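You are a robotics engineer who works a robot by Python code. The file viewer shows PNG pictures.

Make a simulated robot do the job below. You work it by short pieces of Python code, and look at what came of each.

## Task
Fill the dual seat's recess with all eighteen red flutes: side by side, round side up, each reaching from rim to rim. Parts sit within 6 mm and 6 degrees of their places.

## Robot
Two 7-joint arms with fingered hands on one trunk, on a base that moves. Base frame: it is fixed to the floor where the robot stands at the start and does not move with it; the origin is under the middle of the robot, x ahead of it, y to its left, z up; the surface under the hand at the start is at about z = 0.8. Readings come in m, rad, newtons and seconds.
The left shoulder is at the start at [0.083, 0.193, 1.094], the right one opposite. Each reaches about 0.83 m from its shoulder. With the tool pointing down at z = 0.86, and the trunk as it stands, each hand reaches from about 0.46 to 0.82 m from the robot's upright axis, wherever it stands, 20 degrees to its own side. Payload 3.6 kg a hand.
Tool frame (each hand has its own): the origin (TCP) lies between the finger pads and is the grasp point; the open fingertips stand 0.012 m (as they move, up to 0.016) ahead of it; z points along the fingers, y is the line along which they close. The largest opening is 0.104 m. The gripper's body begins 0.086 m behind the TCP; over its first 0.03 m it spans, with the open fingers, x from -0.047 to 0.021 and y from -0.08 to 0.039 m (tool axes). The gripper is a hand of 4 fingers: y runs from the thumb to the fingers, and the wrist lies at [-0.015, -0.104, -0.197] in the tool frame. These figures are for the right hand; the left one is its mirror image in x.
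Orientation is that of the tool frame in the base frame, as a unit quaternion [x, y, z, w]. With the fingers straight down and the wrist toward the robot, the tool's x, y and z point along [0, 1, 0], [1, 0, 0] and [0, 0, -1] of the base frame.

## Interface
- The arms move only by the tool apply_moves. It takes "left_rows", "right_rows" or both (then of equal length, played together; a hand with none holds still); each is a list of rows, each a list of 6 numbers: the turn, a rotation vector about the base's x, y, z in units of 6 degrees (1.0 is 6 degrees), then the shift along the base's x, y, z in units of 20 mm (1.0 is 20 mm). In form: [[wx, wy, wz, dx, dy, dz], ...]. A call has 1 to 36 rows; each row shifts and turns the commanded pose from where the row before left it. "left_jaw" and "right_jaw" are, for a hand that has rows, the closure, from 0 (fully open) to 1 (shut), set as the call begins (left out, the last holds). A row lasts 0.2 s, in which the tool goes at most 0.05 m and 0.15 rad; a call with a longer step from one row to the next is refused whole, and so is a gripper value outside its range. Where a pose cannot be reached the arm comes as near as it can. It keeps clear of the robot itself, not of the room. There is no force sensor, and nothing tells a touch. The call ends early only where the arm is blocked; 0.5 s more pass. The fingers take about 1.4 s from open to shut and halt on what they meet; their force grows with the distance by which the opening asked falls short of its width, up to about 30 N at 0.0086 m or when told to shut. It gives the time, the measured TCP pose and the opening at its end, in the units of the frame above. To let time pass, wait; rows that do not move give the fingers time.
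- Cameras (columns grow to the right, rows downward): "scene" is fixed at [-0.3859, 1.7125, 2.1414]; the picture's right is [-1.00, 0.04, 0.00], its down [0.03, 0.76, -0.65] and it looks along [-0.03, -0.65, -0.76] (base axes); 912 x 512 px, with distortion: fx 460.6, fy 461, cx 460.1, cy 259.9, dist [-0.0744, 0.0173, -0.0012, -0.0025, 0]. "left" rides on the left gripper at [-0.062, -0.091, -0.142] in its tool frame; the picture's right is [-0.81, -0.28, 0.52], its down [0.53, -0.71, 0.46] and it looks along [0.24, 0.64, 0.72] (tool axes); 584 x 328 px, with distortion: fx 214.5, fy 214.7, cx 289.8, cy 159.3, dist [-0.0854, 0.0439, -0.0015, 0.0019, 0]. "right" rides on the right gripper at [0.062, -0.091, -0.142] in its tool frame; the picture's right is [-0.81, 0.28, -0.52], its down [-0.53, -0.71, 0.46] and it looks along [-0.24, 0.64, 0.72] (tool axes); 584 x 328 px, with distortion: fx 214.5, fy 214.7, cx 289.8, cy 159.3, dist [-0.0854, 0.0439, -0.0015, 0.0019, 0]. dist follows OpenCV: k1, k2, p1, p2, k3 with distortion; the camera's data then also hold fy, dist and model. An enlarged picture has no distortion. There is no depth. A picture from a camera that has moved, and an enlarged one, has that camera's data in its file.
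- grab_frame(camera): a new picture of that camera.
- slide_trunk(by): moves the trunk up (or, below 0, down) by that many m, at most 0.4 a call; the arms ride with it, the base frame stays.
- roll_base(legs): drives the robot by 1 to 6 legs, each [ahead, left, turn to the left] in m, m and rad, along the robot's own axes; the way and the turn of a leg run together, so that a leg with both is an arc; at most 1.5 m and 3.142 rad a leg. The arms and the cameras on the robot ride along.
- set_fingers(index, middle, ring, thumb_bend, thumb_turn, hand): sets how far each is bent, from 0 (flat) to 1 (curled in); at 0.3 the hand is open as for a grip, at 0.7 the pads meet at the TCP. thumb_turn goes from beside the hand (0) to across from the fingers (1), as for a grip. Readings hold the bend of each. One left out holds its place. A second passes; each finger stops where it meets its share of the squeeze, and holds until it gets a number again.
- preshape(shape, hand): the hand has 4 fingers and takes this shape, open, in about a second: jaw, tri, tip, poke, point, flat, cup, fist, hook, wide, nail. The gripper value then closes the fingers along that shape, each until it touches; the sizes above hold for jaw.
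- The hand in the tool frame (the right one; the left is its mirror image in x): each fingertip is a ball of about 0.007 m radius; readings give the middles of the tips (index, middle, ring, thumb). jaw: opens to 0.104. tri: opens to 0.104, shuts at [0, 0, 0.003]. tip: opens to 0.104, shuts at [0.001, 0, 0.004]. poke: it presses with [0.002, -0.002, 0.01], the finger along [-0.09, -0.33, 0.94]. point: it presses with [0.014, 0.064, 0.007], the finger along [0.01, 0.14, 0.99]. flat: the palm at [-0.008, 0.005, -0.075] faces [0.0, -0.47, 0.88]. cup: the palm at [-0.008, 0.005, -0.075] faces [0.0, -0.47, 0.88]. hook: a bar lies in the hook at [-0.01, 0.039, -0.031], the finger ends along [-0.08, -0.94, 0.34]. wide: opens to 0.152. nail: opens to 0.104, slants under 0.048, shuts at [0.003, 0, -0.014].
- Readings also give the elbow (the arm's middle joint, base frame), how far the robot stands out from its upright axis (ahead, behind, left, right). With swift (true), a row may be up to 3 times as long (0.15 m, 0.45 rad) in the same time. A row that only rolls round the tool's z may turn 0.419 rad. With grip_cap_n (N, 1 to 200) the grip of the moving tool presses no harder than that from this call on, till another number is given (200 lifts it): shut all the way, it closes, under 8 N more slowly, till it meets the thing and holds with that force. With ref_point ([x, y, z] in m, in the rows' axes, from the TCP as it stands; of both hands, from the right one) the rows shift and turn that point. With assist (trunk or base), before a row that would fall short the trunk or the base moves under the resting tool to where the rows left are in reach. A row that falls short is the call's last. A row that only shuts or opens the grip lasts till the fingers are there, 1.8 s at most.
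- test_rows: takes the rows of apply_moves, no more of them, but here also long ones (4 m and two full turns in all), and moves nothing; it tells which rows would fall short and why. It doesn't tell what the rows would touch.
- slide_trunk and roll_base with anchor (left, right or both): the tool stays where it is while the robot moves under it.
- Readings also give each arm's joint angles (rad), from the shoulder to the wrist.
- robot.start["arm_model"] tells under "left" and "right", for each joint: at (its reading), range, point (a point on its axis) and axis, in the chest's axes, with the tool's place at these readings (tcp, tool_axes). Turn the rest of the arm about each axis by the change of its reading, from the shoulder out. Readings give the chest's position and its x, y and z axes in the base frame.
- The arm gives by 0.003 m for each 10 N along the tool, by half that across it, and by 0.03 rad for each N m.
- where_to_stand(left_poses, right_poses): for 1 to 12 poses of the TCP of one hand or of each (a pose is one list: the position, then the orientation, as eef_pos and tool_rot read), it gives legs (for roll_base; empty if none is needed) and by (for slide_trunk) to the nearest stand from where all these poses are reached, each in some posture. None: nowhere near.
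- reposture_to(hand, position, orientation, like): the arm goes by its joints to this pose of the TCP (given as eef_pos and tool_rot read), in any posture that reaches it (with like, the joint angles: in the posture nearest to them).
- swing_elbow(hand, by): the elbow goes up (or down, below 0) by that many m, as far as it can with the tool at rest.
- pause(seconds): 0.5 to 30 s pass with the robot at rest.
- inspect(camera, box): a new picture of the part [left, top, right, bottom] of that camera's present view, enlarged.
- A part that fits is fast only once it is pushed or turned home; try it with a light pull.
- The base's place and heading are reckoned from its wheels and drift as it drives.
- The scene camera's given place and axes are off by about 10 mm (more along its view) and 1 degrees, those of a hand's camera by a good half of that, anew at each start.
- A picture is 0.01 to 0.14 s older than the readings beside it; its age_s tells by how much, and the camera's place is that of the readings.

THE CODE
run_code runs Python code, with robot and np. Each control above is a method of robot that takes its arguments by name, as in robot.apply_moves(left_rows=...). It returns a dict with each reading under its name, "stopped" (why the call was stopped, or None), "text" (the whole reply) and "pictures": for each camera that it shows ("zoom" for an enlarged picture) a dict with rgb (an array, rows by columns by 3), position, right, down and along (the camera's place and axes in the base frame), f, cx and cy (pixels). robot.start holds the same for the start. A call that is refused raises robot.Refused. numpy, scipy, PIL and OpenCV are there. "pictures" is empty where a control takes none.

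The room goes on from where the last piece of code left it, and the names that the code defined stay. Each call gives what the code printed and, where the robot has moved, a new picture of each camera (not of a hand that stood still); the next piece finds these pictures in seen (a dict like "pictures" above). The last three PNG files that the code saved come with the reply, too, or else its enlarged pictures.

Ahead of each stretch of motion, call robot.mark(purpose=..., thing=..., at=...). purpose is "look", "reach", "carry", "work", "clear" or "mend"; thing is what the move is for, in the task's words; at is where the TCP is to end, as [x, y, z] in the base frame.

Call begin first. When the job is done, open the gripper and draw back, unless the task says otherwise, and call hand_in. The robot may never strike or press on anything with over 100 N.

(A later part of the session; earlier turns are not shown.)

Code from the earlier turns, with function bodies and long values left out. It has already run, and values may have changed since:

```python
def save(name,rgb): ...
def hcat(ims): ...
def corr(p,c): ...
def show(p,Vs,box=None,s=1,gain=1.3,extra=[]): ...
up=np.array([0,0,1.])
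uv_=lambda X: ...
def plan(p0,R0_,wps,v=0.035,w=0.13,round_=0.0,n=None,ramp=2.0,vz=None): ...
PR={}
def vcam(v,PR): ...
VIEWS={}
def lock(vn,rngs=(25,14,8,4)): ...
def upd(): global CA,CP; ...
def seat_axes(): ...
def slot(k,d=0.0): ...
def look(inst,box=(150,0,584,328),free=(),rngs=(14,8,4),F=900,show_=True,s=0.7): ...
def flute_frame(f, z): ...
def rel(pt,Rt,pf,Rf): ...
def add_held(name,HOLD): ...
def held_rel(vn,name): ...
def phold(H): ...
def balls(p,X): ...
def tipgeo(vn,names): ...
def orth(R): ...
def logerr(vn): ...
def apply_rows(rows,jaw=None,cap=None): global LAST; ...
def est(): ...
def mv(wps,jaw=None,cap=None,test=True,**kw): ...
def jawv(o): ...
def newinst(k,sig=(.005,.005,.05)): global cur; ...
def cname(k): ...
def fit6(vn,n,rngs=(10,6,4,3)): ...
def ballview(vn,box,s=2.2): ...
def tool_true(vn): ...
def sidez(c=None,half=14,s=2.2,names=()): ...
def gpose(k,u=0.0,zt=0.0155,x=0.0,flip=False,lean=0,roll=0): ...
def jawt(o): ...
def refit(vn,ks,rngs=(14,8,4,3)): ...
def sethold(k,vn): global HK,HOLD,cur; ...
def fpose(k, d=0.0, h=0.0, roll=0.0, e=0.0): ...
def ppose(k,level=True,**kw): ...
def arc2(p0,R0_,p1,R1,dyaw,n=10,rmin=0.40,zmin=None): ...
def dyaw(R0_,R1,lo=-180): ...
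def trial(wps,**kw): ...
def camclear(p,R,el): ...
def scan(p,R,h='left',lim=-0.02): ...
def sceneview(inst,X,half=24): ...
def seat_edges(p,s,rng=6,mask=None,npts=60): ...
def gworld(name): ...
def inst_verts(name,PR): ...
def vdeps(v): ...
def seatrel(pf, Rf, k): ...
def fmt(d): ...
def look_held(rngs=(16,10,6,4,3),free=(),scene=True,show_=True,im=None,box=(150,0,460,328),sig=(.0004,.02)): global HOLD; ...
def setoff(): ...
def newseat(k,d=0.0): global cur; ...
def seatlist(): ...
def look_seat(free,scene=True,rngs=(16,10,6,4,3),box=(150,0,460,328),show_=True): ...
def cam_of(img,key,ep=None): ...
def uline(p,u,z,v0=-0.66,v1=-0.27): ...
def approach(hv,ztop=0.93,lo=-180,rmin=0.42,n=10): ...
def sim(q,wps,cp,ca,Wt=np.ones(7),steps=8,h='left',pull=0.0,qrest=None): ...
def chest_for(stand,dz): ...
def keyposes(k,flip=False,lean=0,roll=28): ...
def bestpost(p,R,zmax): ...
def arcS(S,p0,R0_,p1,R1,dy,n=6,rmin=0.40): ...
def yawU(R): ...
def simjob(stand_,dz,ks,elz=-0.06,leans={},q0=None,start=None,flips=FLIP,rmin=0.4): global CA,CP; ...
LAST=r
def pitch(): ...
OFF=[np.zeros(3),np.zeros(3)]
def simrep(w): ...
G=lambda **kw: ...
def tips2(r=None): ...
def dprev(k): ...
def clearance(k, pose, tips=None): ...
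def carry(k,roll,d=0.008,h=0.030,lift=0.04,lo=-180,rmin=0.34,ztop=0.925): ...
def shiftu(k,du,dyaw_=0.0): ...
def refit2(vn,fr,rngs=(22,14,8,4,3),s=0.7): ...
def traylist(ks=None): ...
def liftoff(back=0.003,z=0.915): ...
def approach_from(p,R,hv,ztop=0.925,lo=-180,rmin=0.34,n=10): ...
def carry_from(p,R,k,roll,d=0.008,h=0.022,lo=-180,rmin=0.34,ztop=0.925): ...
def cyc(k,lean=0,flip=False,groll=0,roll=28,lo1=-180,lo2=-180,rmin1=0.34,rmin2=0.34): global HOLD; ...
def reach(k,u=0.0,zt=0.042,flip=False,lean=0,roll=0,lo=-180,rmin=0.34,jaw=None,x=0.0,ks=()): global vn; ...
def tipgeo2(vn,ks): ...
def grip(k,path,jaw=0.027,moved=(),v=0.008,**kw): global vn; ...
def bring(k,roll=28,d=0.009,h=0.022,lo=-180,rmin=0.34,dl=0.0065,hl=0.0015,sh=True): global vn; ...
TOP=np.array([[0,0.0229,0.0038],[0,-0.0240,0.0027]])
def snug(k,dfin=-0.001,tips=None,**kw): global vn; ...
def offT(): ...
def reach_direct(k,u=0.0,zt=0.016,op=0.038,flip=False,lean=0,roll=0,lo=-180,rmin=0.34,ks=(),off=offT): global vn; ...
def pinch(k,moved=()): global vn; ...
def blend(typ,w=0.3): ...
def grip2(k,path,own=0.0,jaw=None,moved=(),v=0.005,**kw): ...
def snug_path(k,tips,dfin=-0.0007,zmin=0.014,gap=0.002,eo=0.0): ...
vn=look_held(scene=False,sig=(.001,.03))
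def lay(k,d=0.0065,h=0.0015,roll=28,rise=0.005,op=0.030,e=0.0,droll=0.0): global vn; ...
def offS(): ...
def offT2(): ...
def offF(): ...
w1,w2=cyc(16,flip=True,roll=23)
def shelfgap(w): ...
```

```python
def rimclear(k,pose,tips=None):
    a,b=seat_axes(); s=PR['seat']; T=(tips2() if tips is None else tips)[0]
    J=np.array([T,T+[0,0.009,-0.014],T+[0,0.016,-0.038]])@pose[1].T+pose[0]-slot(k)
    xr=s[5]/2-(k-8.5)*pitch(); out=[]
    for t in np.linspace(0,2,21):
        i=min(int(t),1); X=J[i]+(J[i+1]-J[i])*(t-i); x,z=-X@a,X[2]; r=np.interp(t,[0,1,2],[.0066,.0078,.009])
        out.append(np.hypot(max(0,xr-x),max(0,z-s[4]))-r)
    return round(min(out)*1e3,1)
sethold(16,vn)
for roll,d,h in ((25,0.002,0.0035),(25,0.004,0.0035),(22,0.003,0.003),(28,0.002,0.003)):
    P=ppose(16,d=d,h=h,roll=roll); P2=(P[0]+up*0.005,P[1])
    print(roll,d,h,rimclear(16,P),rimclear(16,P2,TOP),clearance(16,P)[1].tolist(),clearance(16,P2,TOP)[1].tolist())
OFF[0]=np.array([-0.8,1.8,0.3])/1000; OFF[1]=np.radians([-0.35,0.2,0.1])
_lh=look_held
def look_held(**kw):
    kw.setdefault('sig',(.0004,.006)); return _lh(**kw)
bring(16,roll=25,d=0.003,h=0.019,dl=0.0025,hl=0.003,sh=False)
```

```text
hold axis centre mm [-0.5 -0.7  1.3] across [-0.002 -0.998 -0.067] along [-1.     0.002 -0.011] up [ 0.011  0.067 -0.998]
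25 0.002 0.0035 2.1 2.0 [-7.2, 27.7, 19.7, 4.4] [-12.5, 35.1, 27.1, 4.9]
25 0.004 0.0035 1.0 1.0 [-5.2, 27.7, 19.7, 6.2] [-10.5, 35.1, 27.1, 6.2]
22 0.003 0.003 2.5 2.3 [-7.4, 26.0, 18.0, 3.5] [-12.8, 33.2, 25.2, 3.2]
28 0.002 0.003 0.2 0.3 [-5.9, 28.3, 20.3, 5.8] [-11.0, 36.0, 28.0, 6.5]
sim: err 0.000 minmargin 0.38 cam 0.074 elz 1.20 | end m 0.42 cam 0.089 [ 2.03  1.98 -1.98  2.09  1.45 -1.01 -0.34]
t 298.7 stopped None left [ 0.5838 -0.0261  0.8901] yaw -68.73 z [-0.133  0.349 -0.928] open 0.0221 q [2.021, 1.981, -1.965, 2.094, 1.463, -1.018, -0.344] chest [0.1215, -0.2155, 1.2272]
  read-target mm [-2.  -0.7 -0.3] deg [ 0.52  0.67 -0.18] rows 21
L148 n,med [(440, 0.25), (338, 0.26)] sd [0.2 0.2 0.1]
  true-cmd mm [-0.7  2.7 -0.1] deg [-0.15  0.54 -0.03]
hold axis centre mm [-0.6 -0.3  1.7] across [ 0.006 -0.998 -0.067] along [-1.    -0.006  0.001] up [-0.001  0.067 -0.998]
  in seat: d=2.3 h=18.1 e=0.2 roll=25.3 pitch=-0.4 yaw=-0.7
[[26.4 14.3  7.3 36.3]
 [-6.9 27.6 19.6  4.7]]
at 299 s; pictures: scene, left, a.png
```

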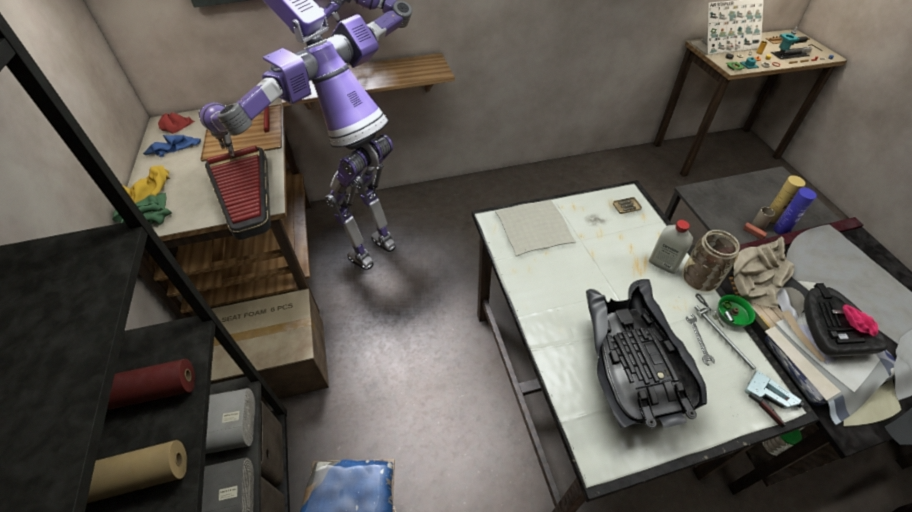

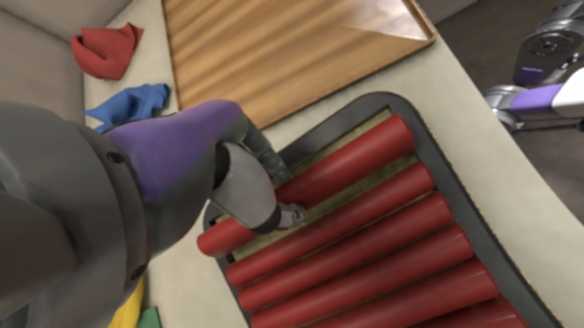

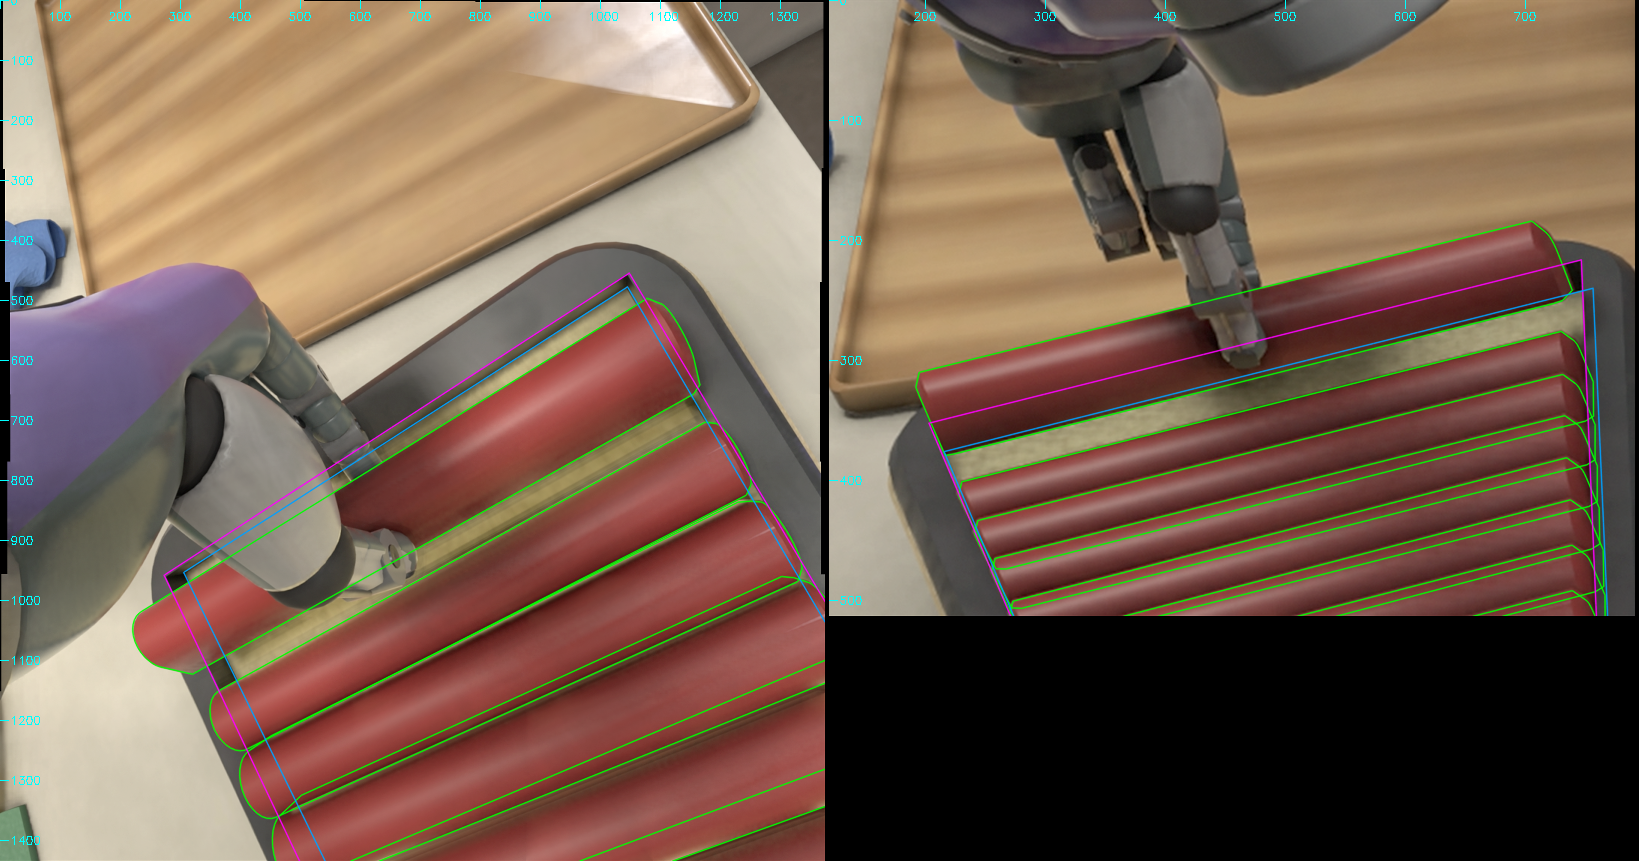

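```python
blend([-0.6,1.9,0.0],0.6)
P=ppose(16,d=0.002,h=0.003,roll=24.5)
mv([P],v=0.008,ramp=1.5)
vn=look_held(sig=(.0004,.015)); setoff()
print(rimclear(16,est()),clearance(16,est()).tolist())
```

```text
t 300.0 stopped None left [ 0.5822 -0.0248  0.8746] yaw -67.69 z [-0.121  0.331 -0.936] open 0.0221 q [2.051, 1.979, -2.053, 2.08, 1.419, -0.955, -0.33] chest [0.1213, -0.2147, 1.2271]
  read-target mm [-3.1 -0.7 -0.2] deg [ 0.21 -0.62 -0.09] rows 4
L150 n,med [(390, 0.25), (341, 0.27)] sd [0.2 0.2 0.1]
  true-cmd mm [-0.8  1.6 -0. ] deg [-0.38  0.29  0.06]
hold axis centre mm [-0.5 -0.4  1.8] across [ 0.005 -0.998 -0.059] along [-1.    -0.005  0.   ] up [-0.     0.059 -0.998]
  in seat: d=2.7 h=3.0 e=-0.3 roll=23.8 pitch=0.1 yaw=0.2
2.2 [[26.5, 14.5, 7.5, 36.4], [-7.0, 27.4, 19.4, 4.5]]
at 300 s; pictures: scene, left, a.png
```

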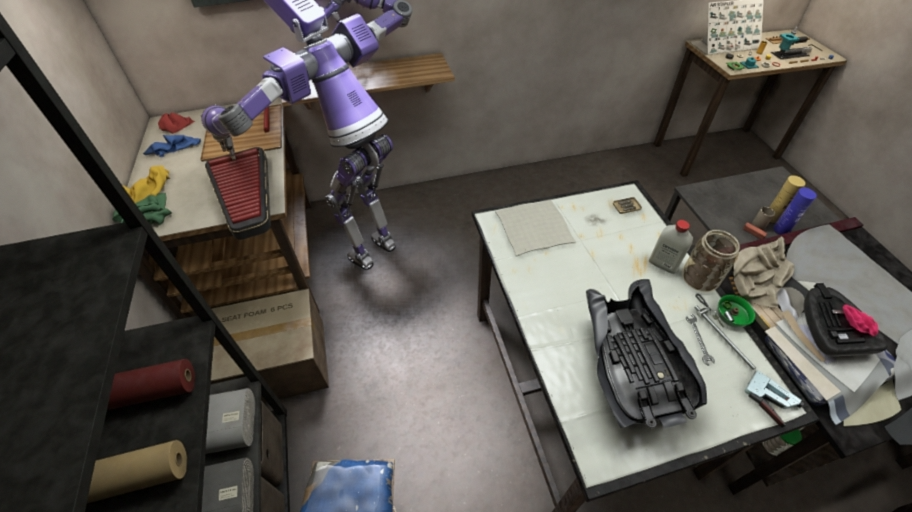

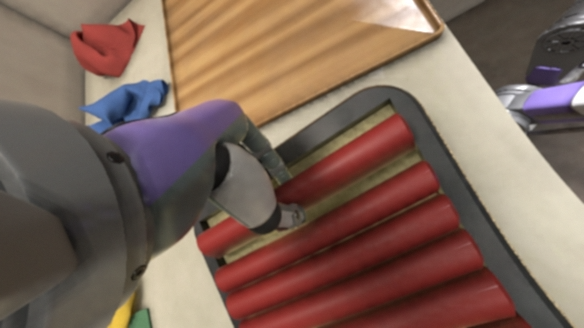

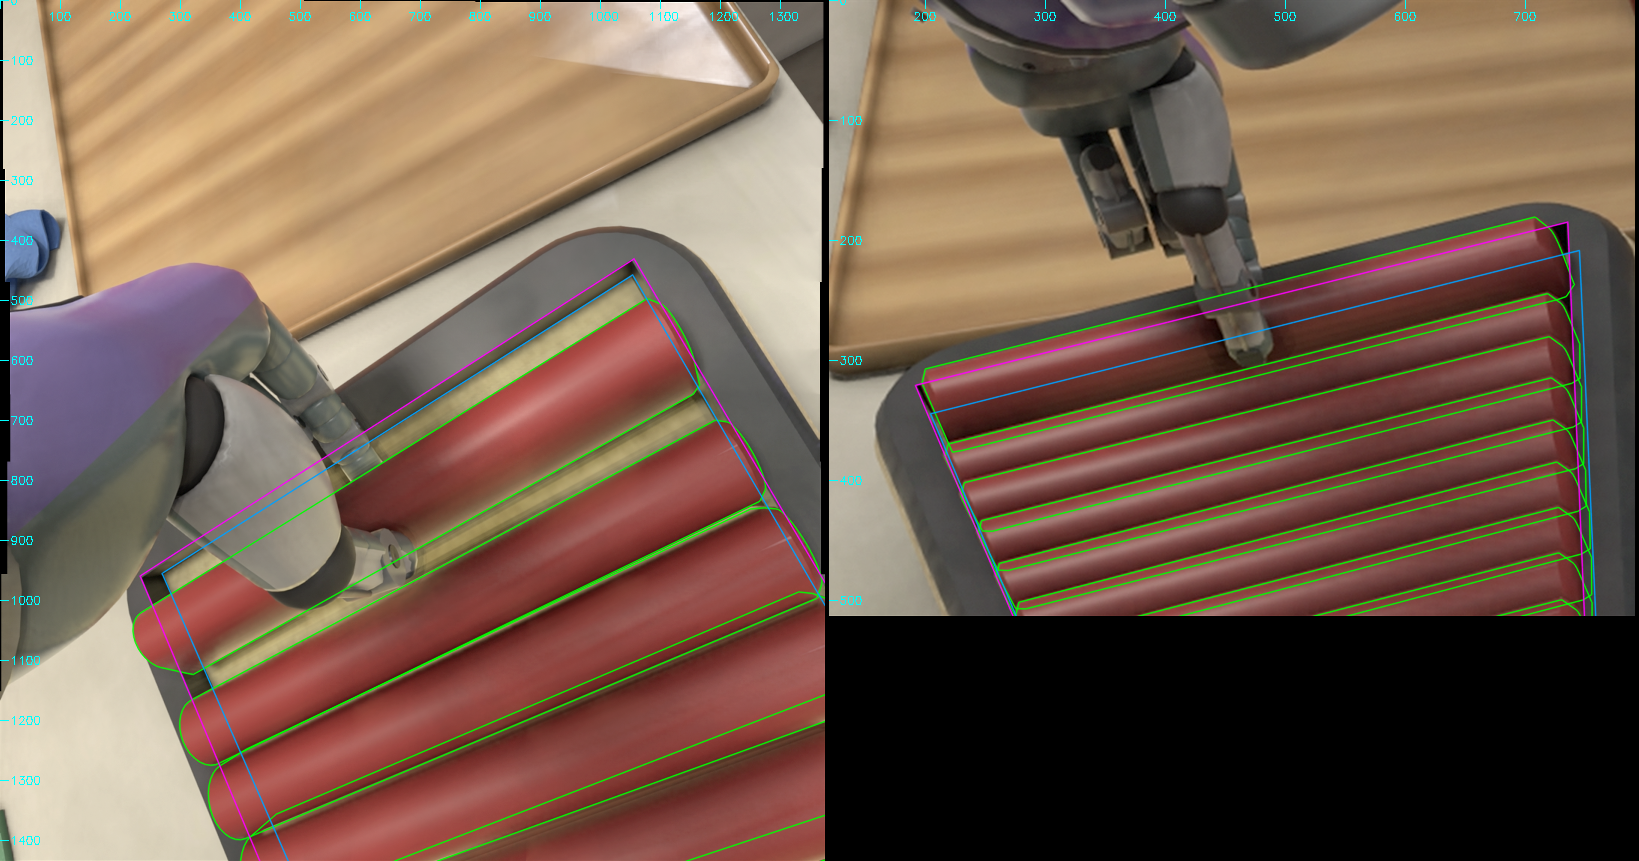

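```python
p,R=est(); a,b=seat_axes()
mv([(p+up*0.005+a*0.001,R)],jaw=jawv(0.030),n=2,ramp=1)
n=newseat(16,0.004)
vn=look_seat([n]); setoff()
print(clearance(16,est(),TOP).tolist(),rimclear(16,est(),TOP))
```

```text
t 300.8 stopped None left [ 0.5814 -0.0228  0.8794] yaw -67.74 z [-0.123  0.331 -0.936] open 0.0255 q [2.049, 1.99, -2.032, 2.089, 1.428, -0.972, -0.335] chest [0.1215, -0.2149, 1.2271]
  read-target mm [-3.4  1.1 -0.4] deg [ 0.4  -0.27 -0.18] rows 2
L152 n,med [(429, 0.24), (376, 0.28)]
  true-cmd mm [-1.1  1.4 -0.1] deg [-0.32  0.45  0.  ]
0:(d-0.8 e-0.4 y-0.7) 1:(d-1.2 e0.3 y-0.1) 2:(d-1.8 e0.7 y0.1) 3:(d-2.3 e0.0 y0.1) 4:(d0.2 e1.5 y-1.3) 5:(d-1.0 e0.6 y-1.7) 6:(d-1.9 e1.4 y-2.3) 7:(d-1.6 e0.1 y-1.3) 8:(d-2.0 e0.1 y-1.1) 9:(d-2.0 e0.3 y-0.6) 10:(d-2.4 e-0.3 y-0.4) 11:(d-2.4 e-0.4 y-0.0) 12:(d-3.2 e0.4 y-0.0) 13:(d-2.6 e0.6 y-0.6) 14:(d-3.4 e0.8 y-0.6) 15:(d-3.2 e0.6 y-0.2) 16:(d6.2 e-0.5 y0.6)
[[30.4, 17.3, 10.3, 40.2], [-13.1, 34.8, 26.8, 4.1]] 2.5
at 301 s; pictures: scene, left, a.png
```

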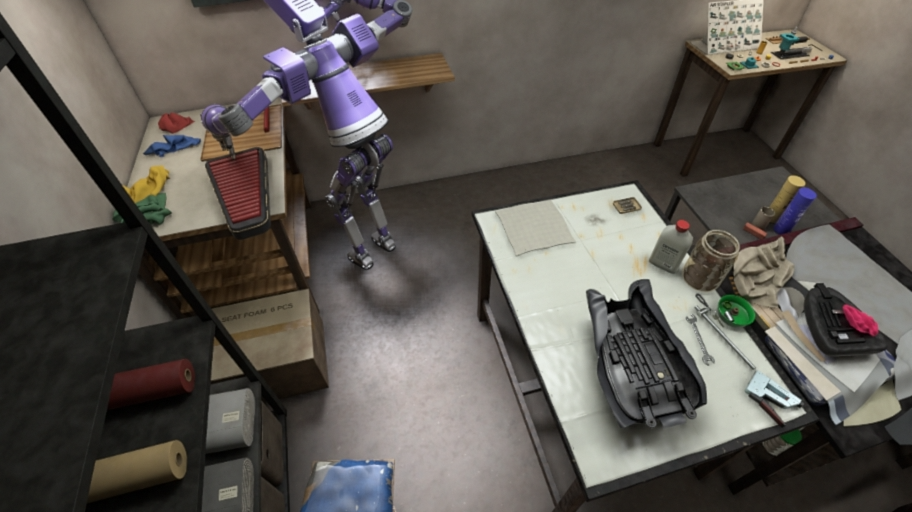

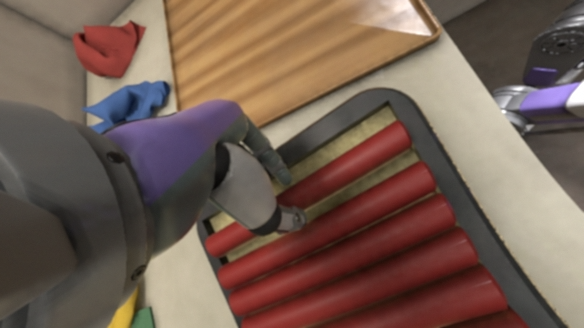

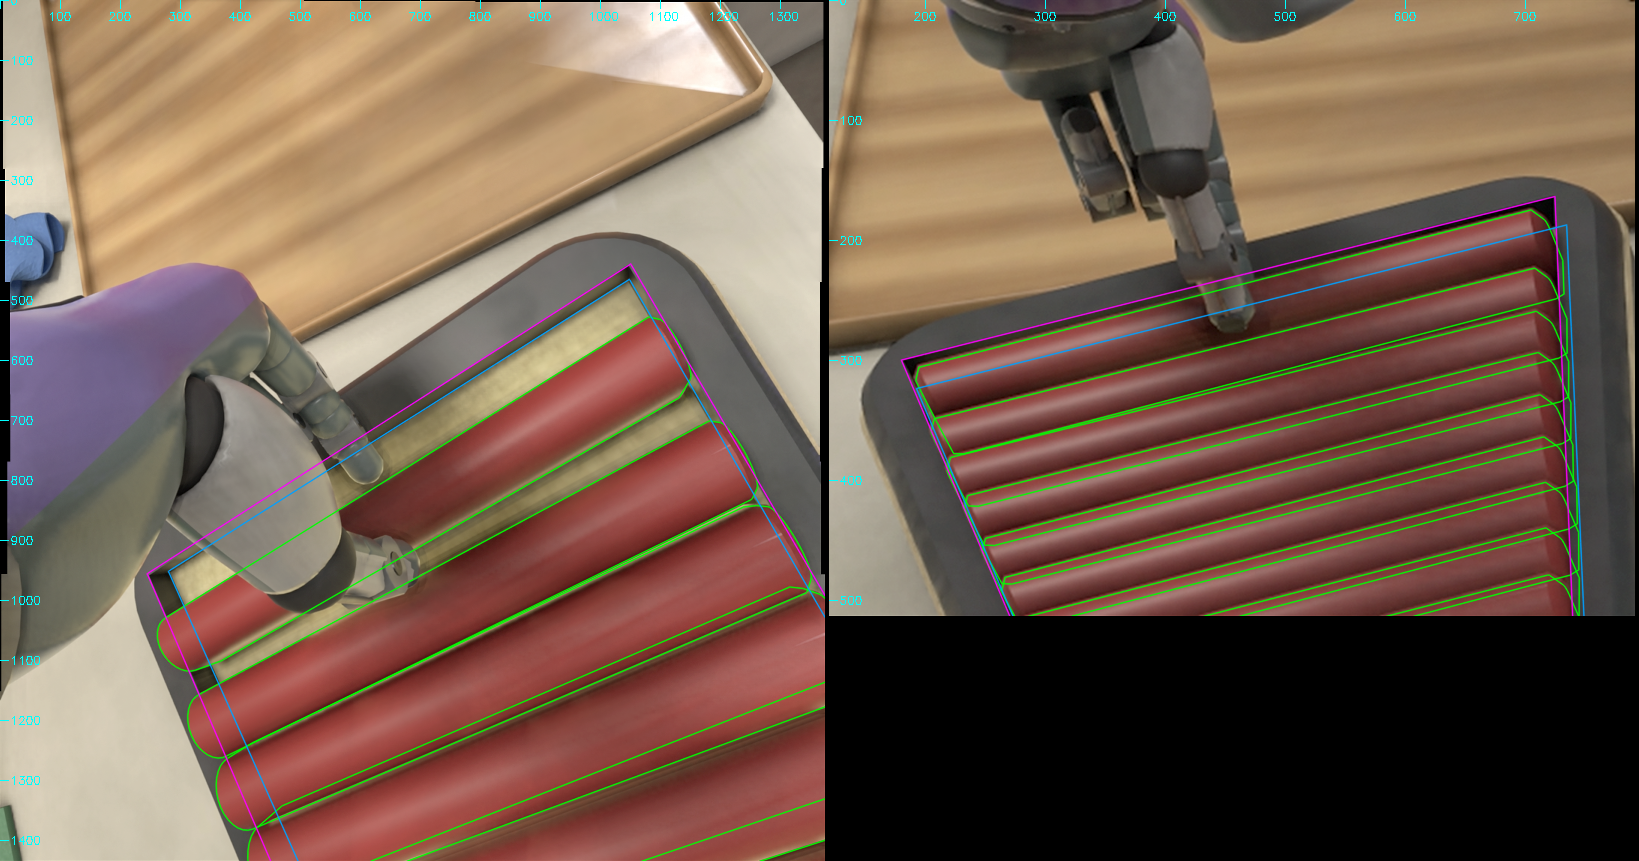

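```python
snug(16,dfin=-0.0027,eo=0.001)
for kw in (dict(roll=12,groll=8),dict(roll=15)):
    w1,w2=cyc(17,**kw); print(shelfgap(w1),shelfgap(w2))
```

```text
snug shift 13.7 dz 3.8 e 1.0 [[16.7, 21.1, 14.1, 26.8], [-26.9, 38.6, 30.6, 2.0]]
t 302.1 stopped None left [ 0.5779 -0.0119  0.8824] yaw -67.74 z [-0.123  0.331 -0.936] open 0.0309 q [2.035, 2.03, -2.012, 2.094, 1.445, -0.981, -0.377] chest [0.1214, -0.2149, 1.2271]
  read-target mm [-2.5 -0.9 -1.2] deg [ 0.34 -0.43 -0.13] rows 5
L154 n,med [(513, 0.22), (386, 0.27)]
  true-cmd mm [-1.1  0.2 -0.9] deg [-0.42  0.41 -0.15]
0:(d-0.8 e-0.4 y-0.7) 1:(d-1.2 e0.3 y-0.1) 2:(d-1.8 e0.7 y0.1) 3:(d-2.3 e0.0 y0.1) 4:(d0.2 e1.5 y-1.3) 5:(d-1.0 e0.6 y-1.7) 6:(d-1.9 e1.4 y-2.3) 7:(d-1.6 e0.1 y-1.3) 8:(d-2.0 e0.1 y-1.1) 9:(d-2.0 e0.3 y-0.6) 10:(d-2.4 e-0.3 y-0.4) 11:(d-2.4 e-0.4 y-0.0) 12:(d-3.2 e0.4 y-0.0) 13:(d-2.6 e0.6 y-0.6) 14:(d-3.3 e0.7 y-0.6) 15:(d-3.1 e0.5 y-0.3) 16:(d-1.5 e-0.4 y0.3)
[[18.2, 20.0, 13.0, 28.1], [-26.4, 37.5, 29.5, 1.0]]
17 0 reach err 0.000 minmargin 0.36 cam 0.086 elz 1.16 | end m 0.51 cam 0.092 [ 1.8   0.52 -1.94  1.74  0.94 -1.5   2.36]
17 0 carry err 0.000 minmargin 0.36 cam 0.087 elz 1.20 | end m 0.44 cam 0.089 [ 2.06  1.96 -2.04  2.07  1.45 -0.97 -0.34]
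0.032 0.032
17 0 reach err 0.000 minmargin 0.23 cam 0.086 elz 1.15 | end m 0.38 cam 0.092 [ 1.77  0.46 -1.95  1.74  0.84 -1.63  2.43]
17 0 carry err 0.000 minmargin 0.23 cam 0.088 elz 1.19 | end m 0.44 cam 0.089 [ 2.07  2.02 -2.05  2.07  1.5  -0.9  -0.42]
0.003 0.003
at 302 s; pictures: scene, left, a.png
```

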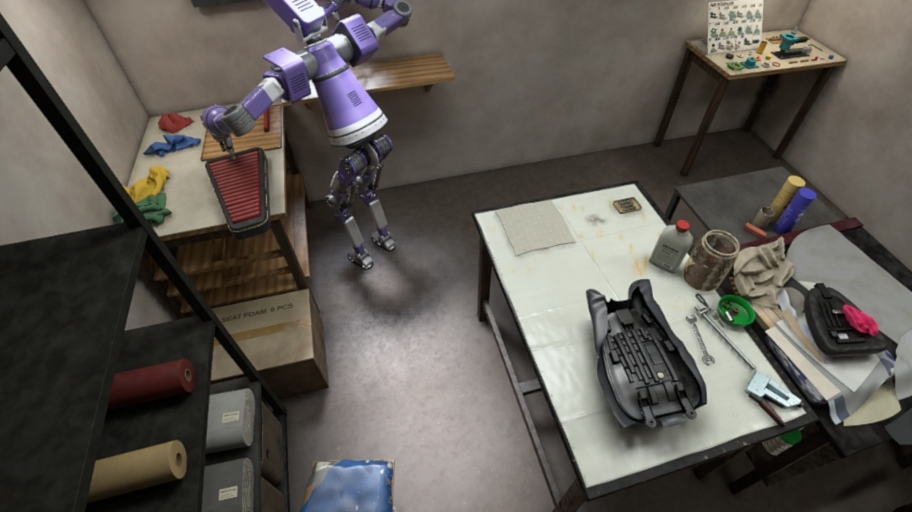

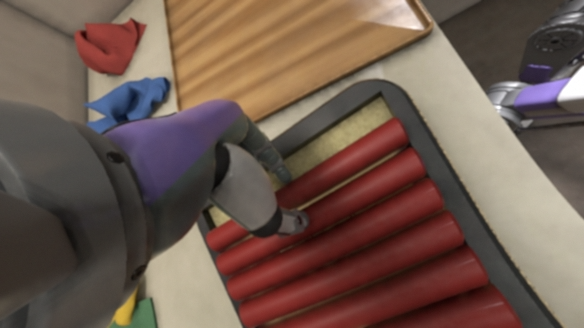

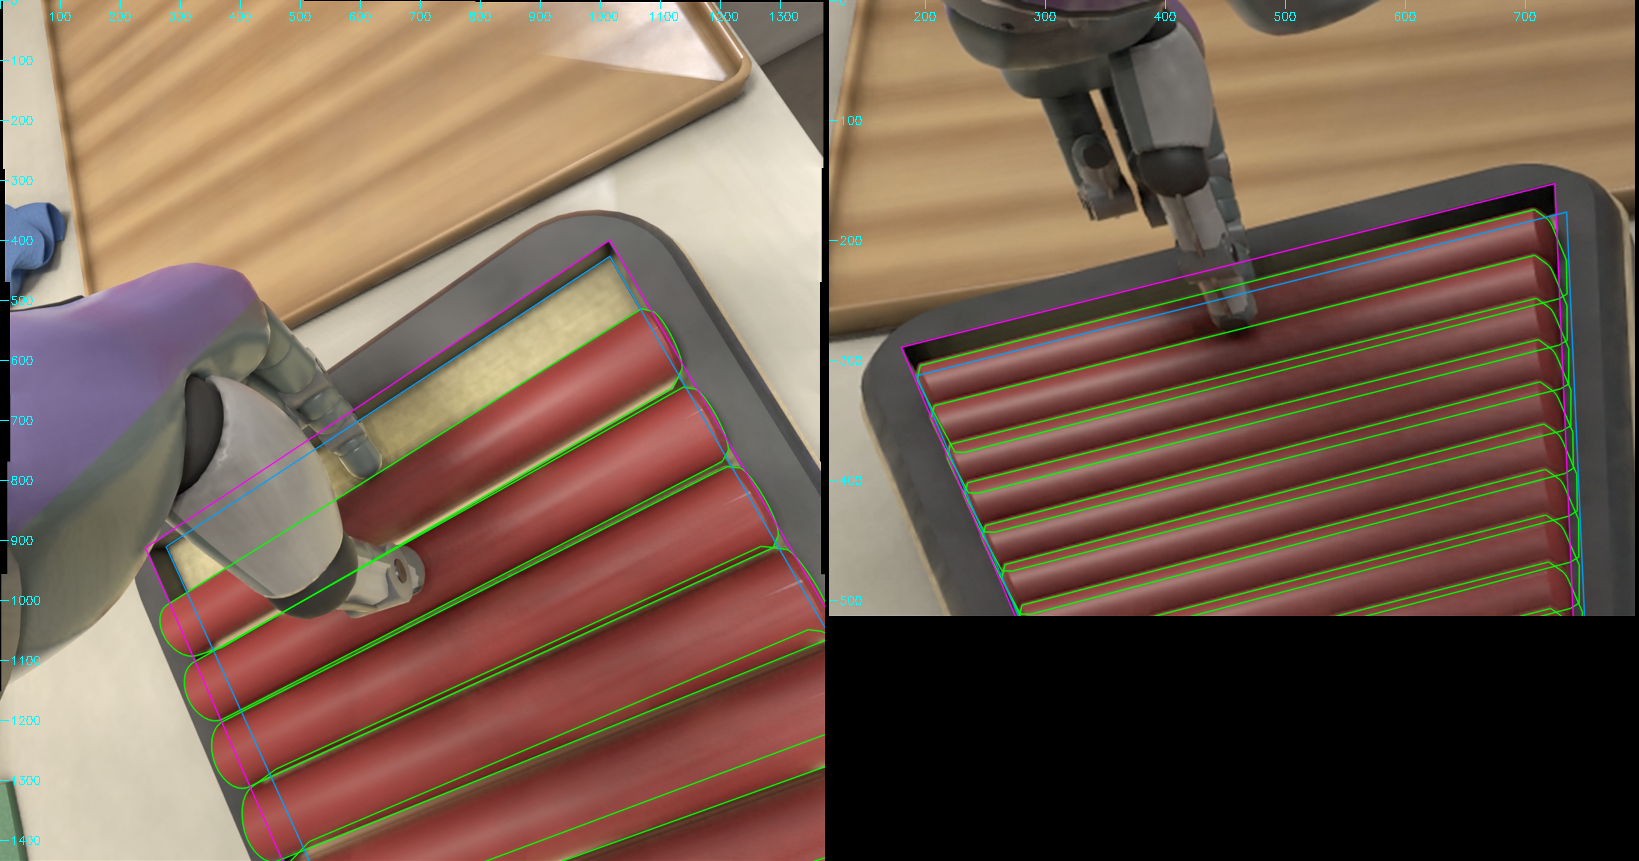

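```python
p,R=est(); a,b=seat_axes()
mv([(p+a*0.0017+up*0.0005,R)],n=1)
fr=[newinst(x,(.002,.002,.02)) for x in (14,15,16)]
vn=look_seat(fr); setoff()
print(clearance(16,est()).tolist())
```

```text
t 302.7 stopped None left [ 0.5774 -0.0099  0.8827] yaw -67.74 z [-0.123  0.331 -0.936] open 0.0308 q [2.033, 2.037, -2.011, 2.098, 1.445, -0.981, -0.38] chest [0.1214, -0.215, 1.2271]
  read-target mm [-2.3  0.7 -0.5] deg [ 0.43 -0.39  0.02] rows 1
L156 n,med [(481, 0.2), (387, 0.29)]
  true-cmd mm [-1.7  0.  -1.4] deg [-0.27  0.53 -0.1 ]
0:(d-0.8 e-0.4 y-0.7) 1:(d-1.2 e0.3 y-0.1) 2:(d-1.8 e0.7 y0.1) 3:(d-2.3 e0.0 y0.1) 4:(d0.2 e1.5 y-1.3) 5:(d-1.0 e0.6 y-1.7) 6:(d-1.9 e1.4 y-2.3) 7:(d-1.6 e0.1 y-1.3) 8:(d-2.0 e0.1 y-1.1) 9:(d-2.0 e0.3 y-0.6) 10:(d-2.4 e-0.3 y-0.4) 11:(d-2.4 e-0.4 y-0.0) 12:(d-3.2 e0.4 y-0.0) 13:(d-2.6 e0.6 y-0.6) 14:(d-3.0 e0.7 y-0.6) 15:(d-2.9 e0.6 y-0.3) 16:(d-2.9 e-0.4 y0.2)
[[16.4, 19.8, 12.8, 26.1], [-28.1, 37.5, 29.5, 0.9]]
at 303 s; pictures: scene, a.png
```

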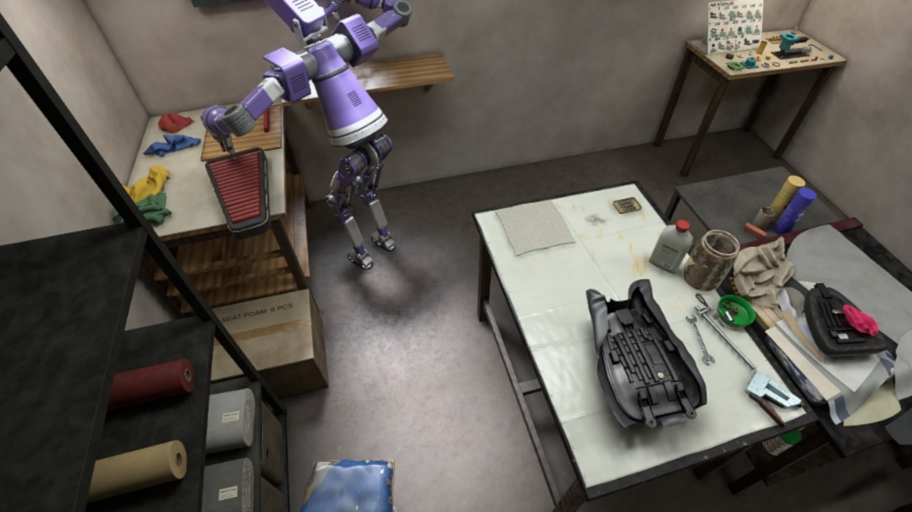

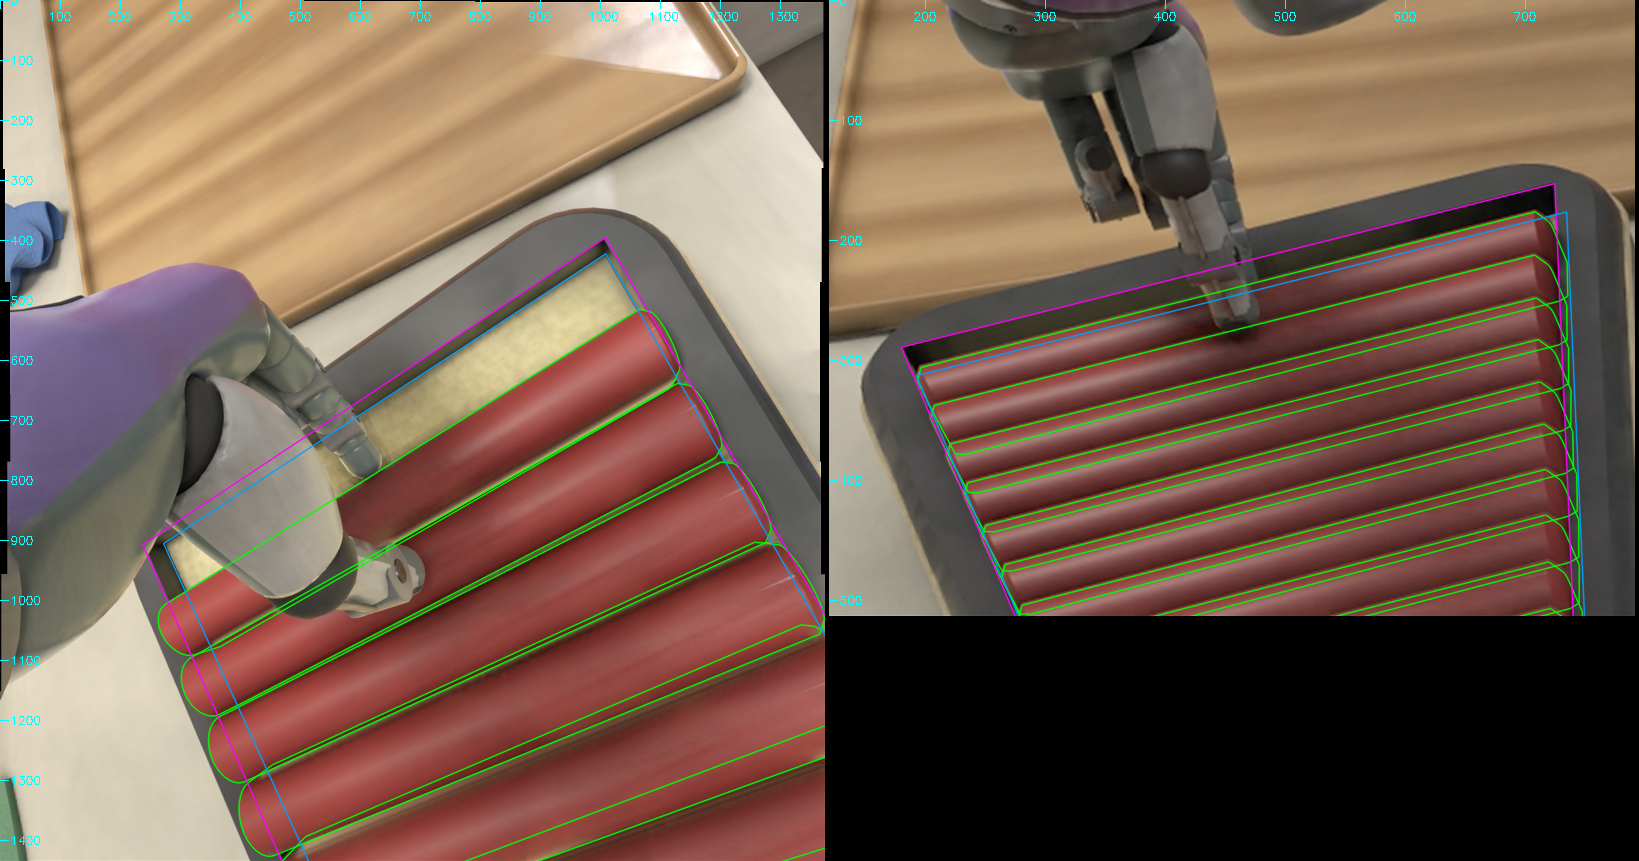

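```python
k=17
def offL(): OFF[0]=np.array([-1.6,1.8,-0.6])/1000; OFF[1]=np.radians([0.1,-0.1,0])
reach_direct(17,ks=(17,),off=offL,zt=0.0165,roll=8)
```

```text
sim: err 0.000 minmargin 0.36 cam 0.086 elz 1.16 | end m 0.51 cam 0.092 [ 1.8   0.52 -1.94  1.74  0.94 -1.5   2.36]
t 307.1 stopped None left [ 0.5405 -0.4239  0.8268] yaw 12.28 z [-0.138 -0.032 -0.99 ] open 0.0368 q [1.806, 0.518, -1.948, 1.735, 0.948, -1.487, 2.36] chest [0.1216, -0.2151, 1.2266]
  read-target mm [-1.7 -2.   0.7] deg [-0.13  0.14 -0.11] rows 20
L158 n 6 med 0.33 true-read mm [3.1 2.7 0.1] deg [ 0.05 -0.2   0.06] sd [1.8 1.3 2. ]
  true-cmd mm [-0.2  2.4  0.2] deg [ 0.03  0.02 -0.03]
   t17_317 index/thumb (across,along,up) [[28.9, 1.2, -4.0], [-25.5, 0.8, 5.4]]
[[0.0003, 0.0266, 0.0043], [-0.0002, -0.0286, 0.0025]]
at 307 s; pictures: scene, left, a.png
```

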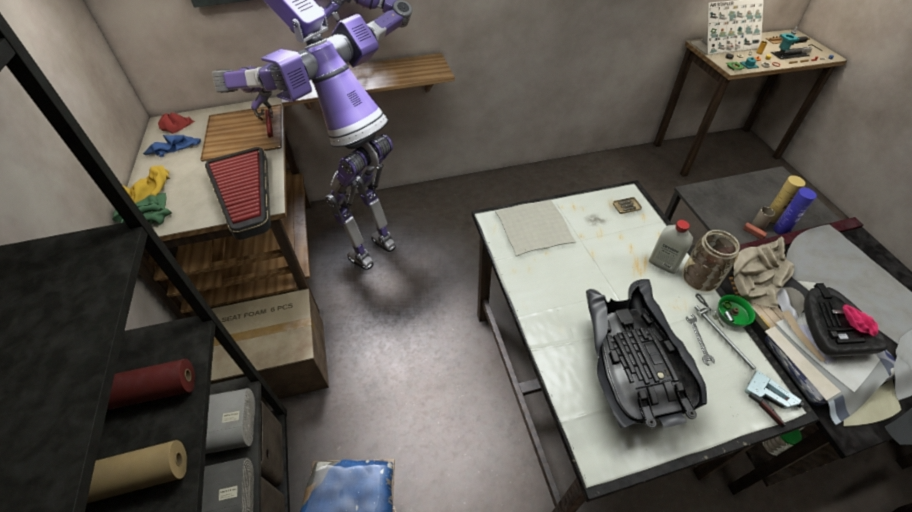

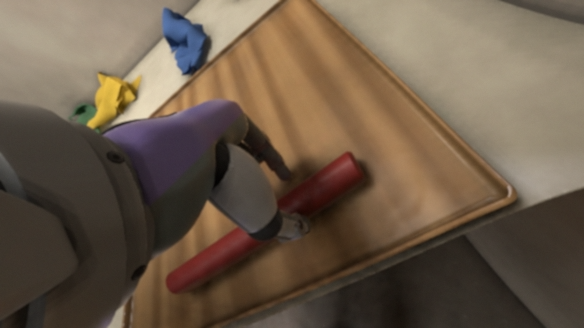

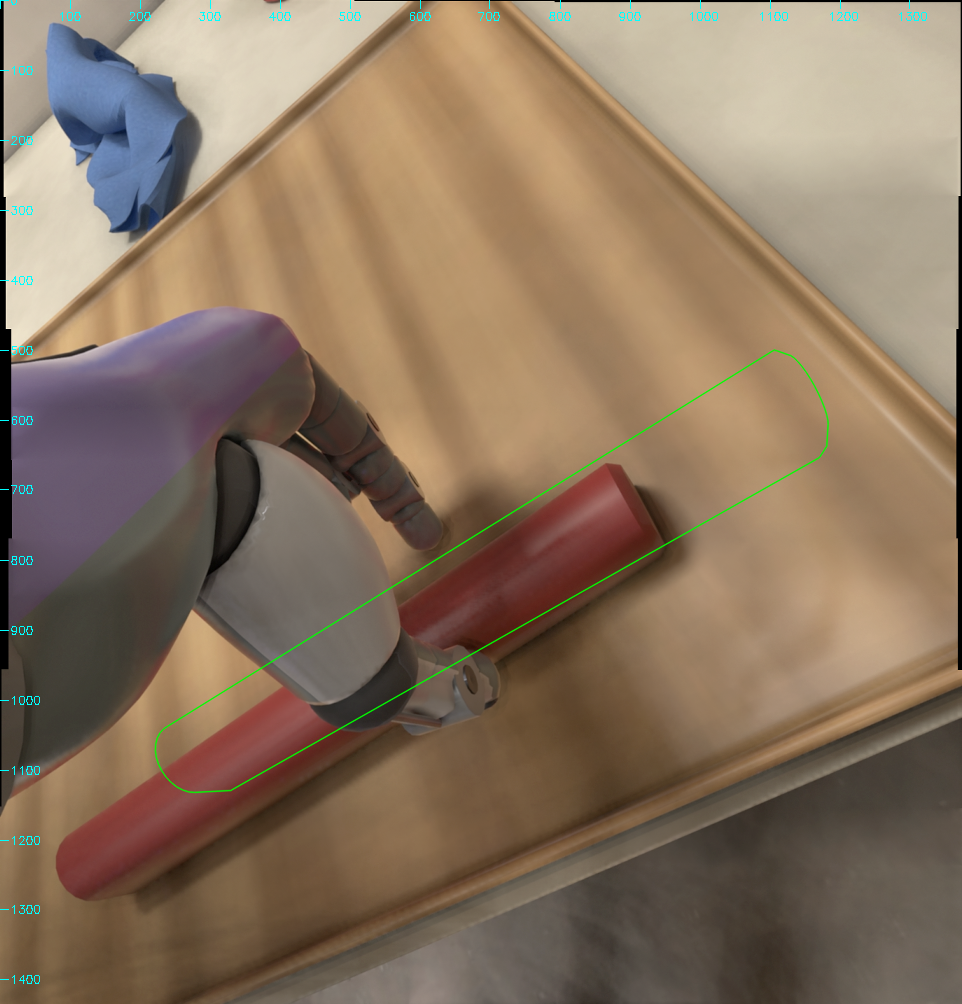

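```python
z=robot.inspect(camera='scene',box=[190,85,330,175])['pictures']['zoom']
sc=corr(z,PR['calS'])
save('a.png',show(sc,[inst_verts('t17_173',PR)],None,1.5))
z2=robot.inspect(camera='left',box=[300,130,400,230])['pictures']['zoom']
z3=robot.inspect(camera='left',box=[140,220,260,320])['pictures']['zoom']
save('b.png',hcat([z2['rgb'],z3['rgb']]))
print(LAST['text'][:1500])
```

```text
time: 307.1
left_eef_pos: [0.5405, -0.4239, 0.8268]
left_tool_rot: [0.626, 0.777, -0.056, -0.044]
left_opening: 0.0368
left_shape: tip
left_bend: [0.55, 0.93, 0.95, 0.55, 1.0]
left_fingertips: [[0.0003, 0.0266, 0.0043], [0.0085, -0.0041, -0.0468], [0.0252, -0.0065, -0.0565], [-0.0002, -0.0286, 0.0025]]
left_joint angles: [1.806, 0.518, -1.948, 1.735, 0.948, -1.487, 2.36]
left_elbow: [0.5575, -0.1797, 1.1607]
right_eef_pos: [0.1502, -0.6115, 1.1703]
right_tool_rot: [0.579, 0.815, -0.001, -0.002]
right_opening: 0.1036
right_shape: jaw
right_bend: [0.3, 0.3, 0.3, 0.3, 0.97]
right_fingertips: [[0.0061, 0.0583, 0.0027], [-0.0116, 0.0585, 0.0038], [-0.0275, 0.0591, 0.0], [0.0004, -0.0592, 0.002]]
right_joint angles: [1.213, 1.627, -0.288, 2.173, 2.185, -1.381, -0.412]
right_elbow: [-0.2003, -0.6067, 1.2496]
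left joints allow a turn about the tool's z of: [1.745, -1.222]
trunk travel left (down, up): [-0.449, 0.087]
robot x, y, heading: [0.0912, -0.1868, -0.743]
stands out: [0.536, 0.26, 0.395, 0.572]
chest position: [0.1216, -0.2151, 1.2266]
chest axes: [[0.6728, -0.6252, -0.3955], [0.6807, 0.7325, 0.0], [0.2897, -0.2692, 0.9185]]
at 307 s; pictures: a.png, b.png
```

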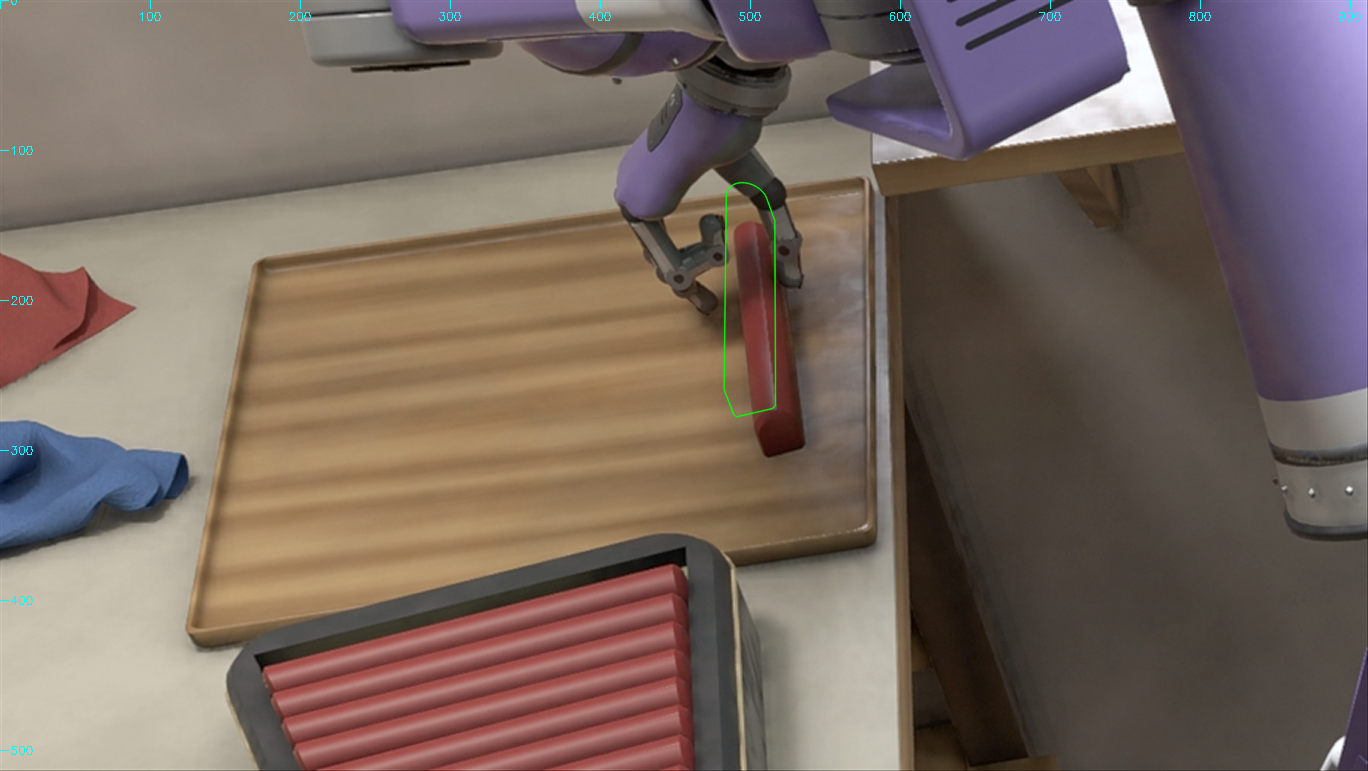

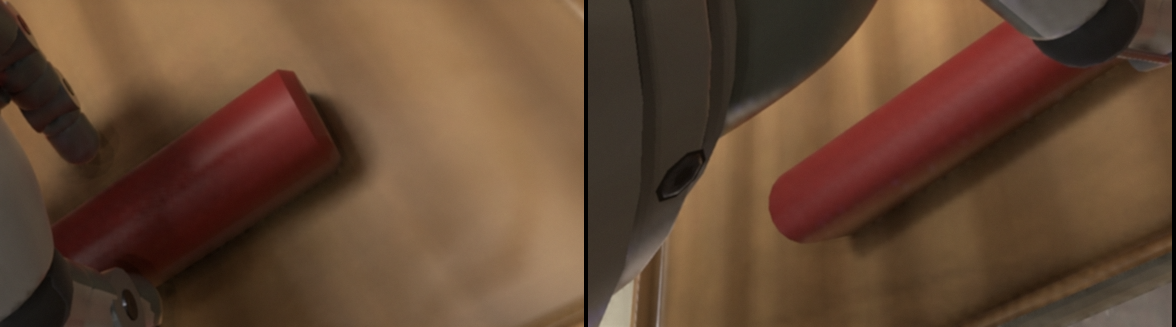

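```python
ims=[]
for s_ in ('S143','S145','S149','S151','S157'):
    if s_ in VIEWS:
        v=VIEWS[s_]; ims.append(show(vcam(v,PR),[inst_verts('t17_173',PR)],[600,0,912,260],1.0))
save('a.png',hcat(ims))
z=robot.inspect(camera='scene',box=[250,100,292,145])['pictures']['zoom']
save('b.png',z['rgb'])
save('c.png',robot.grab_frame(camera='right')['pictures']['right']['rgb'])
```

```text
at 307 s; pictures: a.png, b.png, c.png
```

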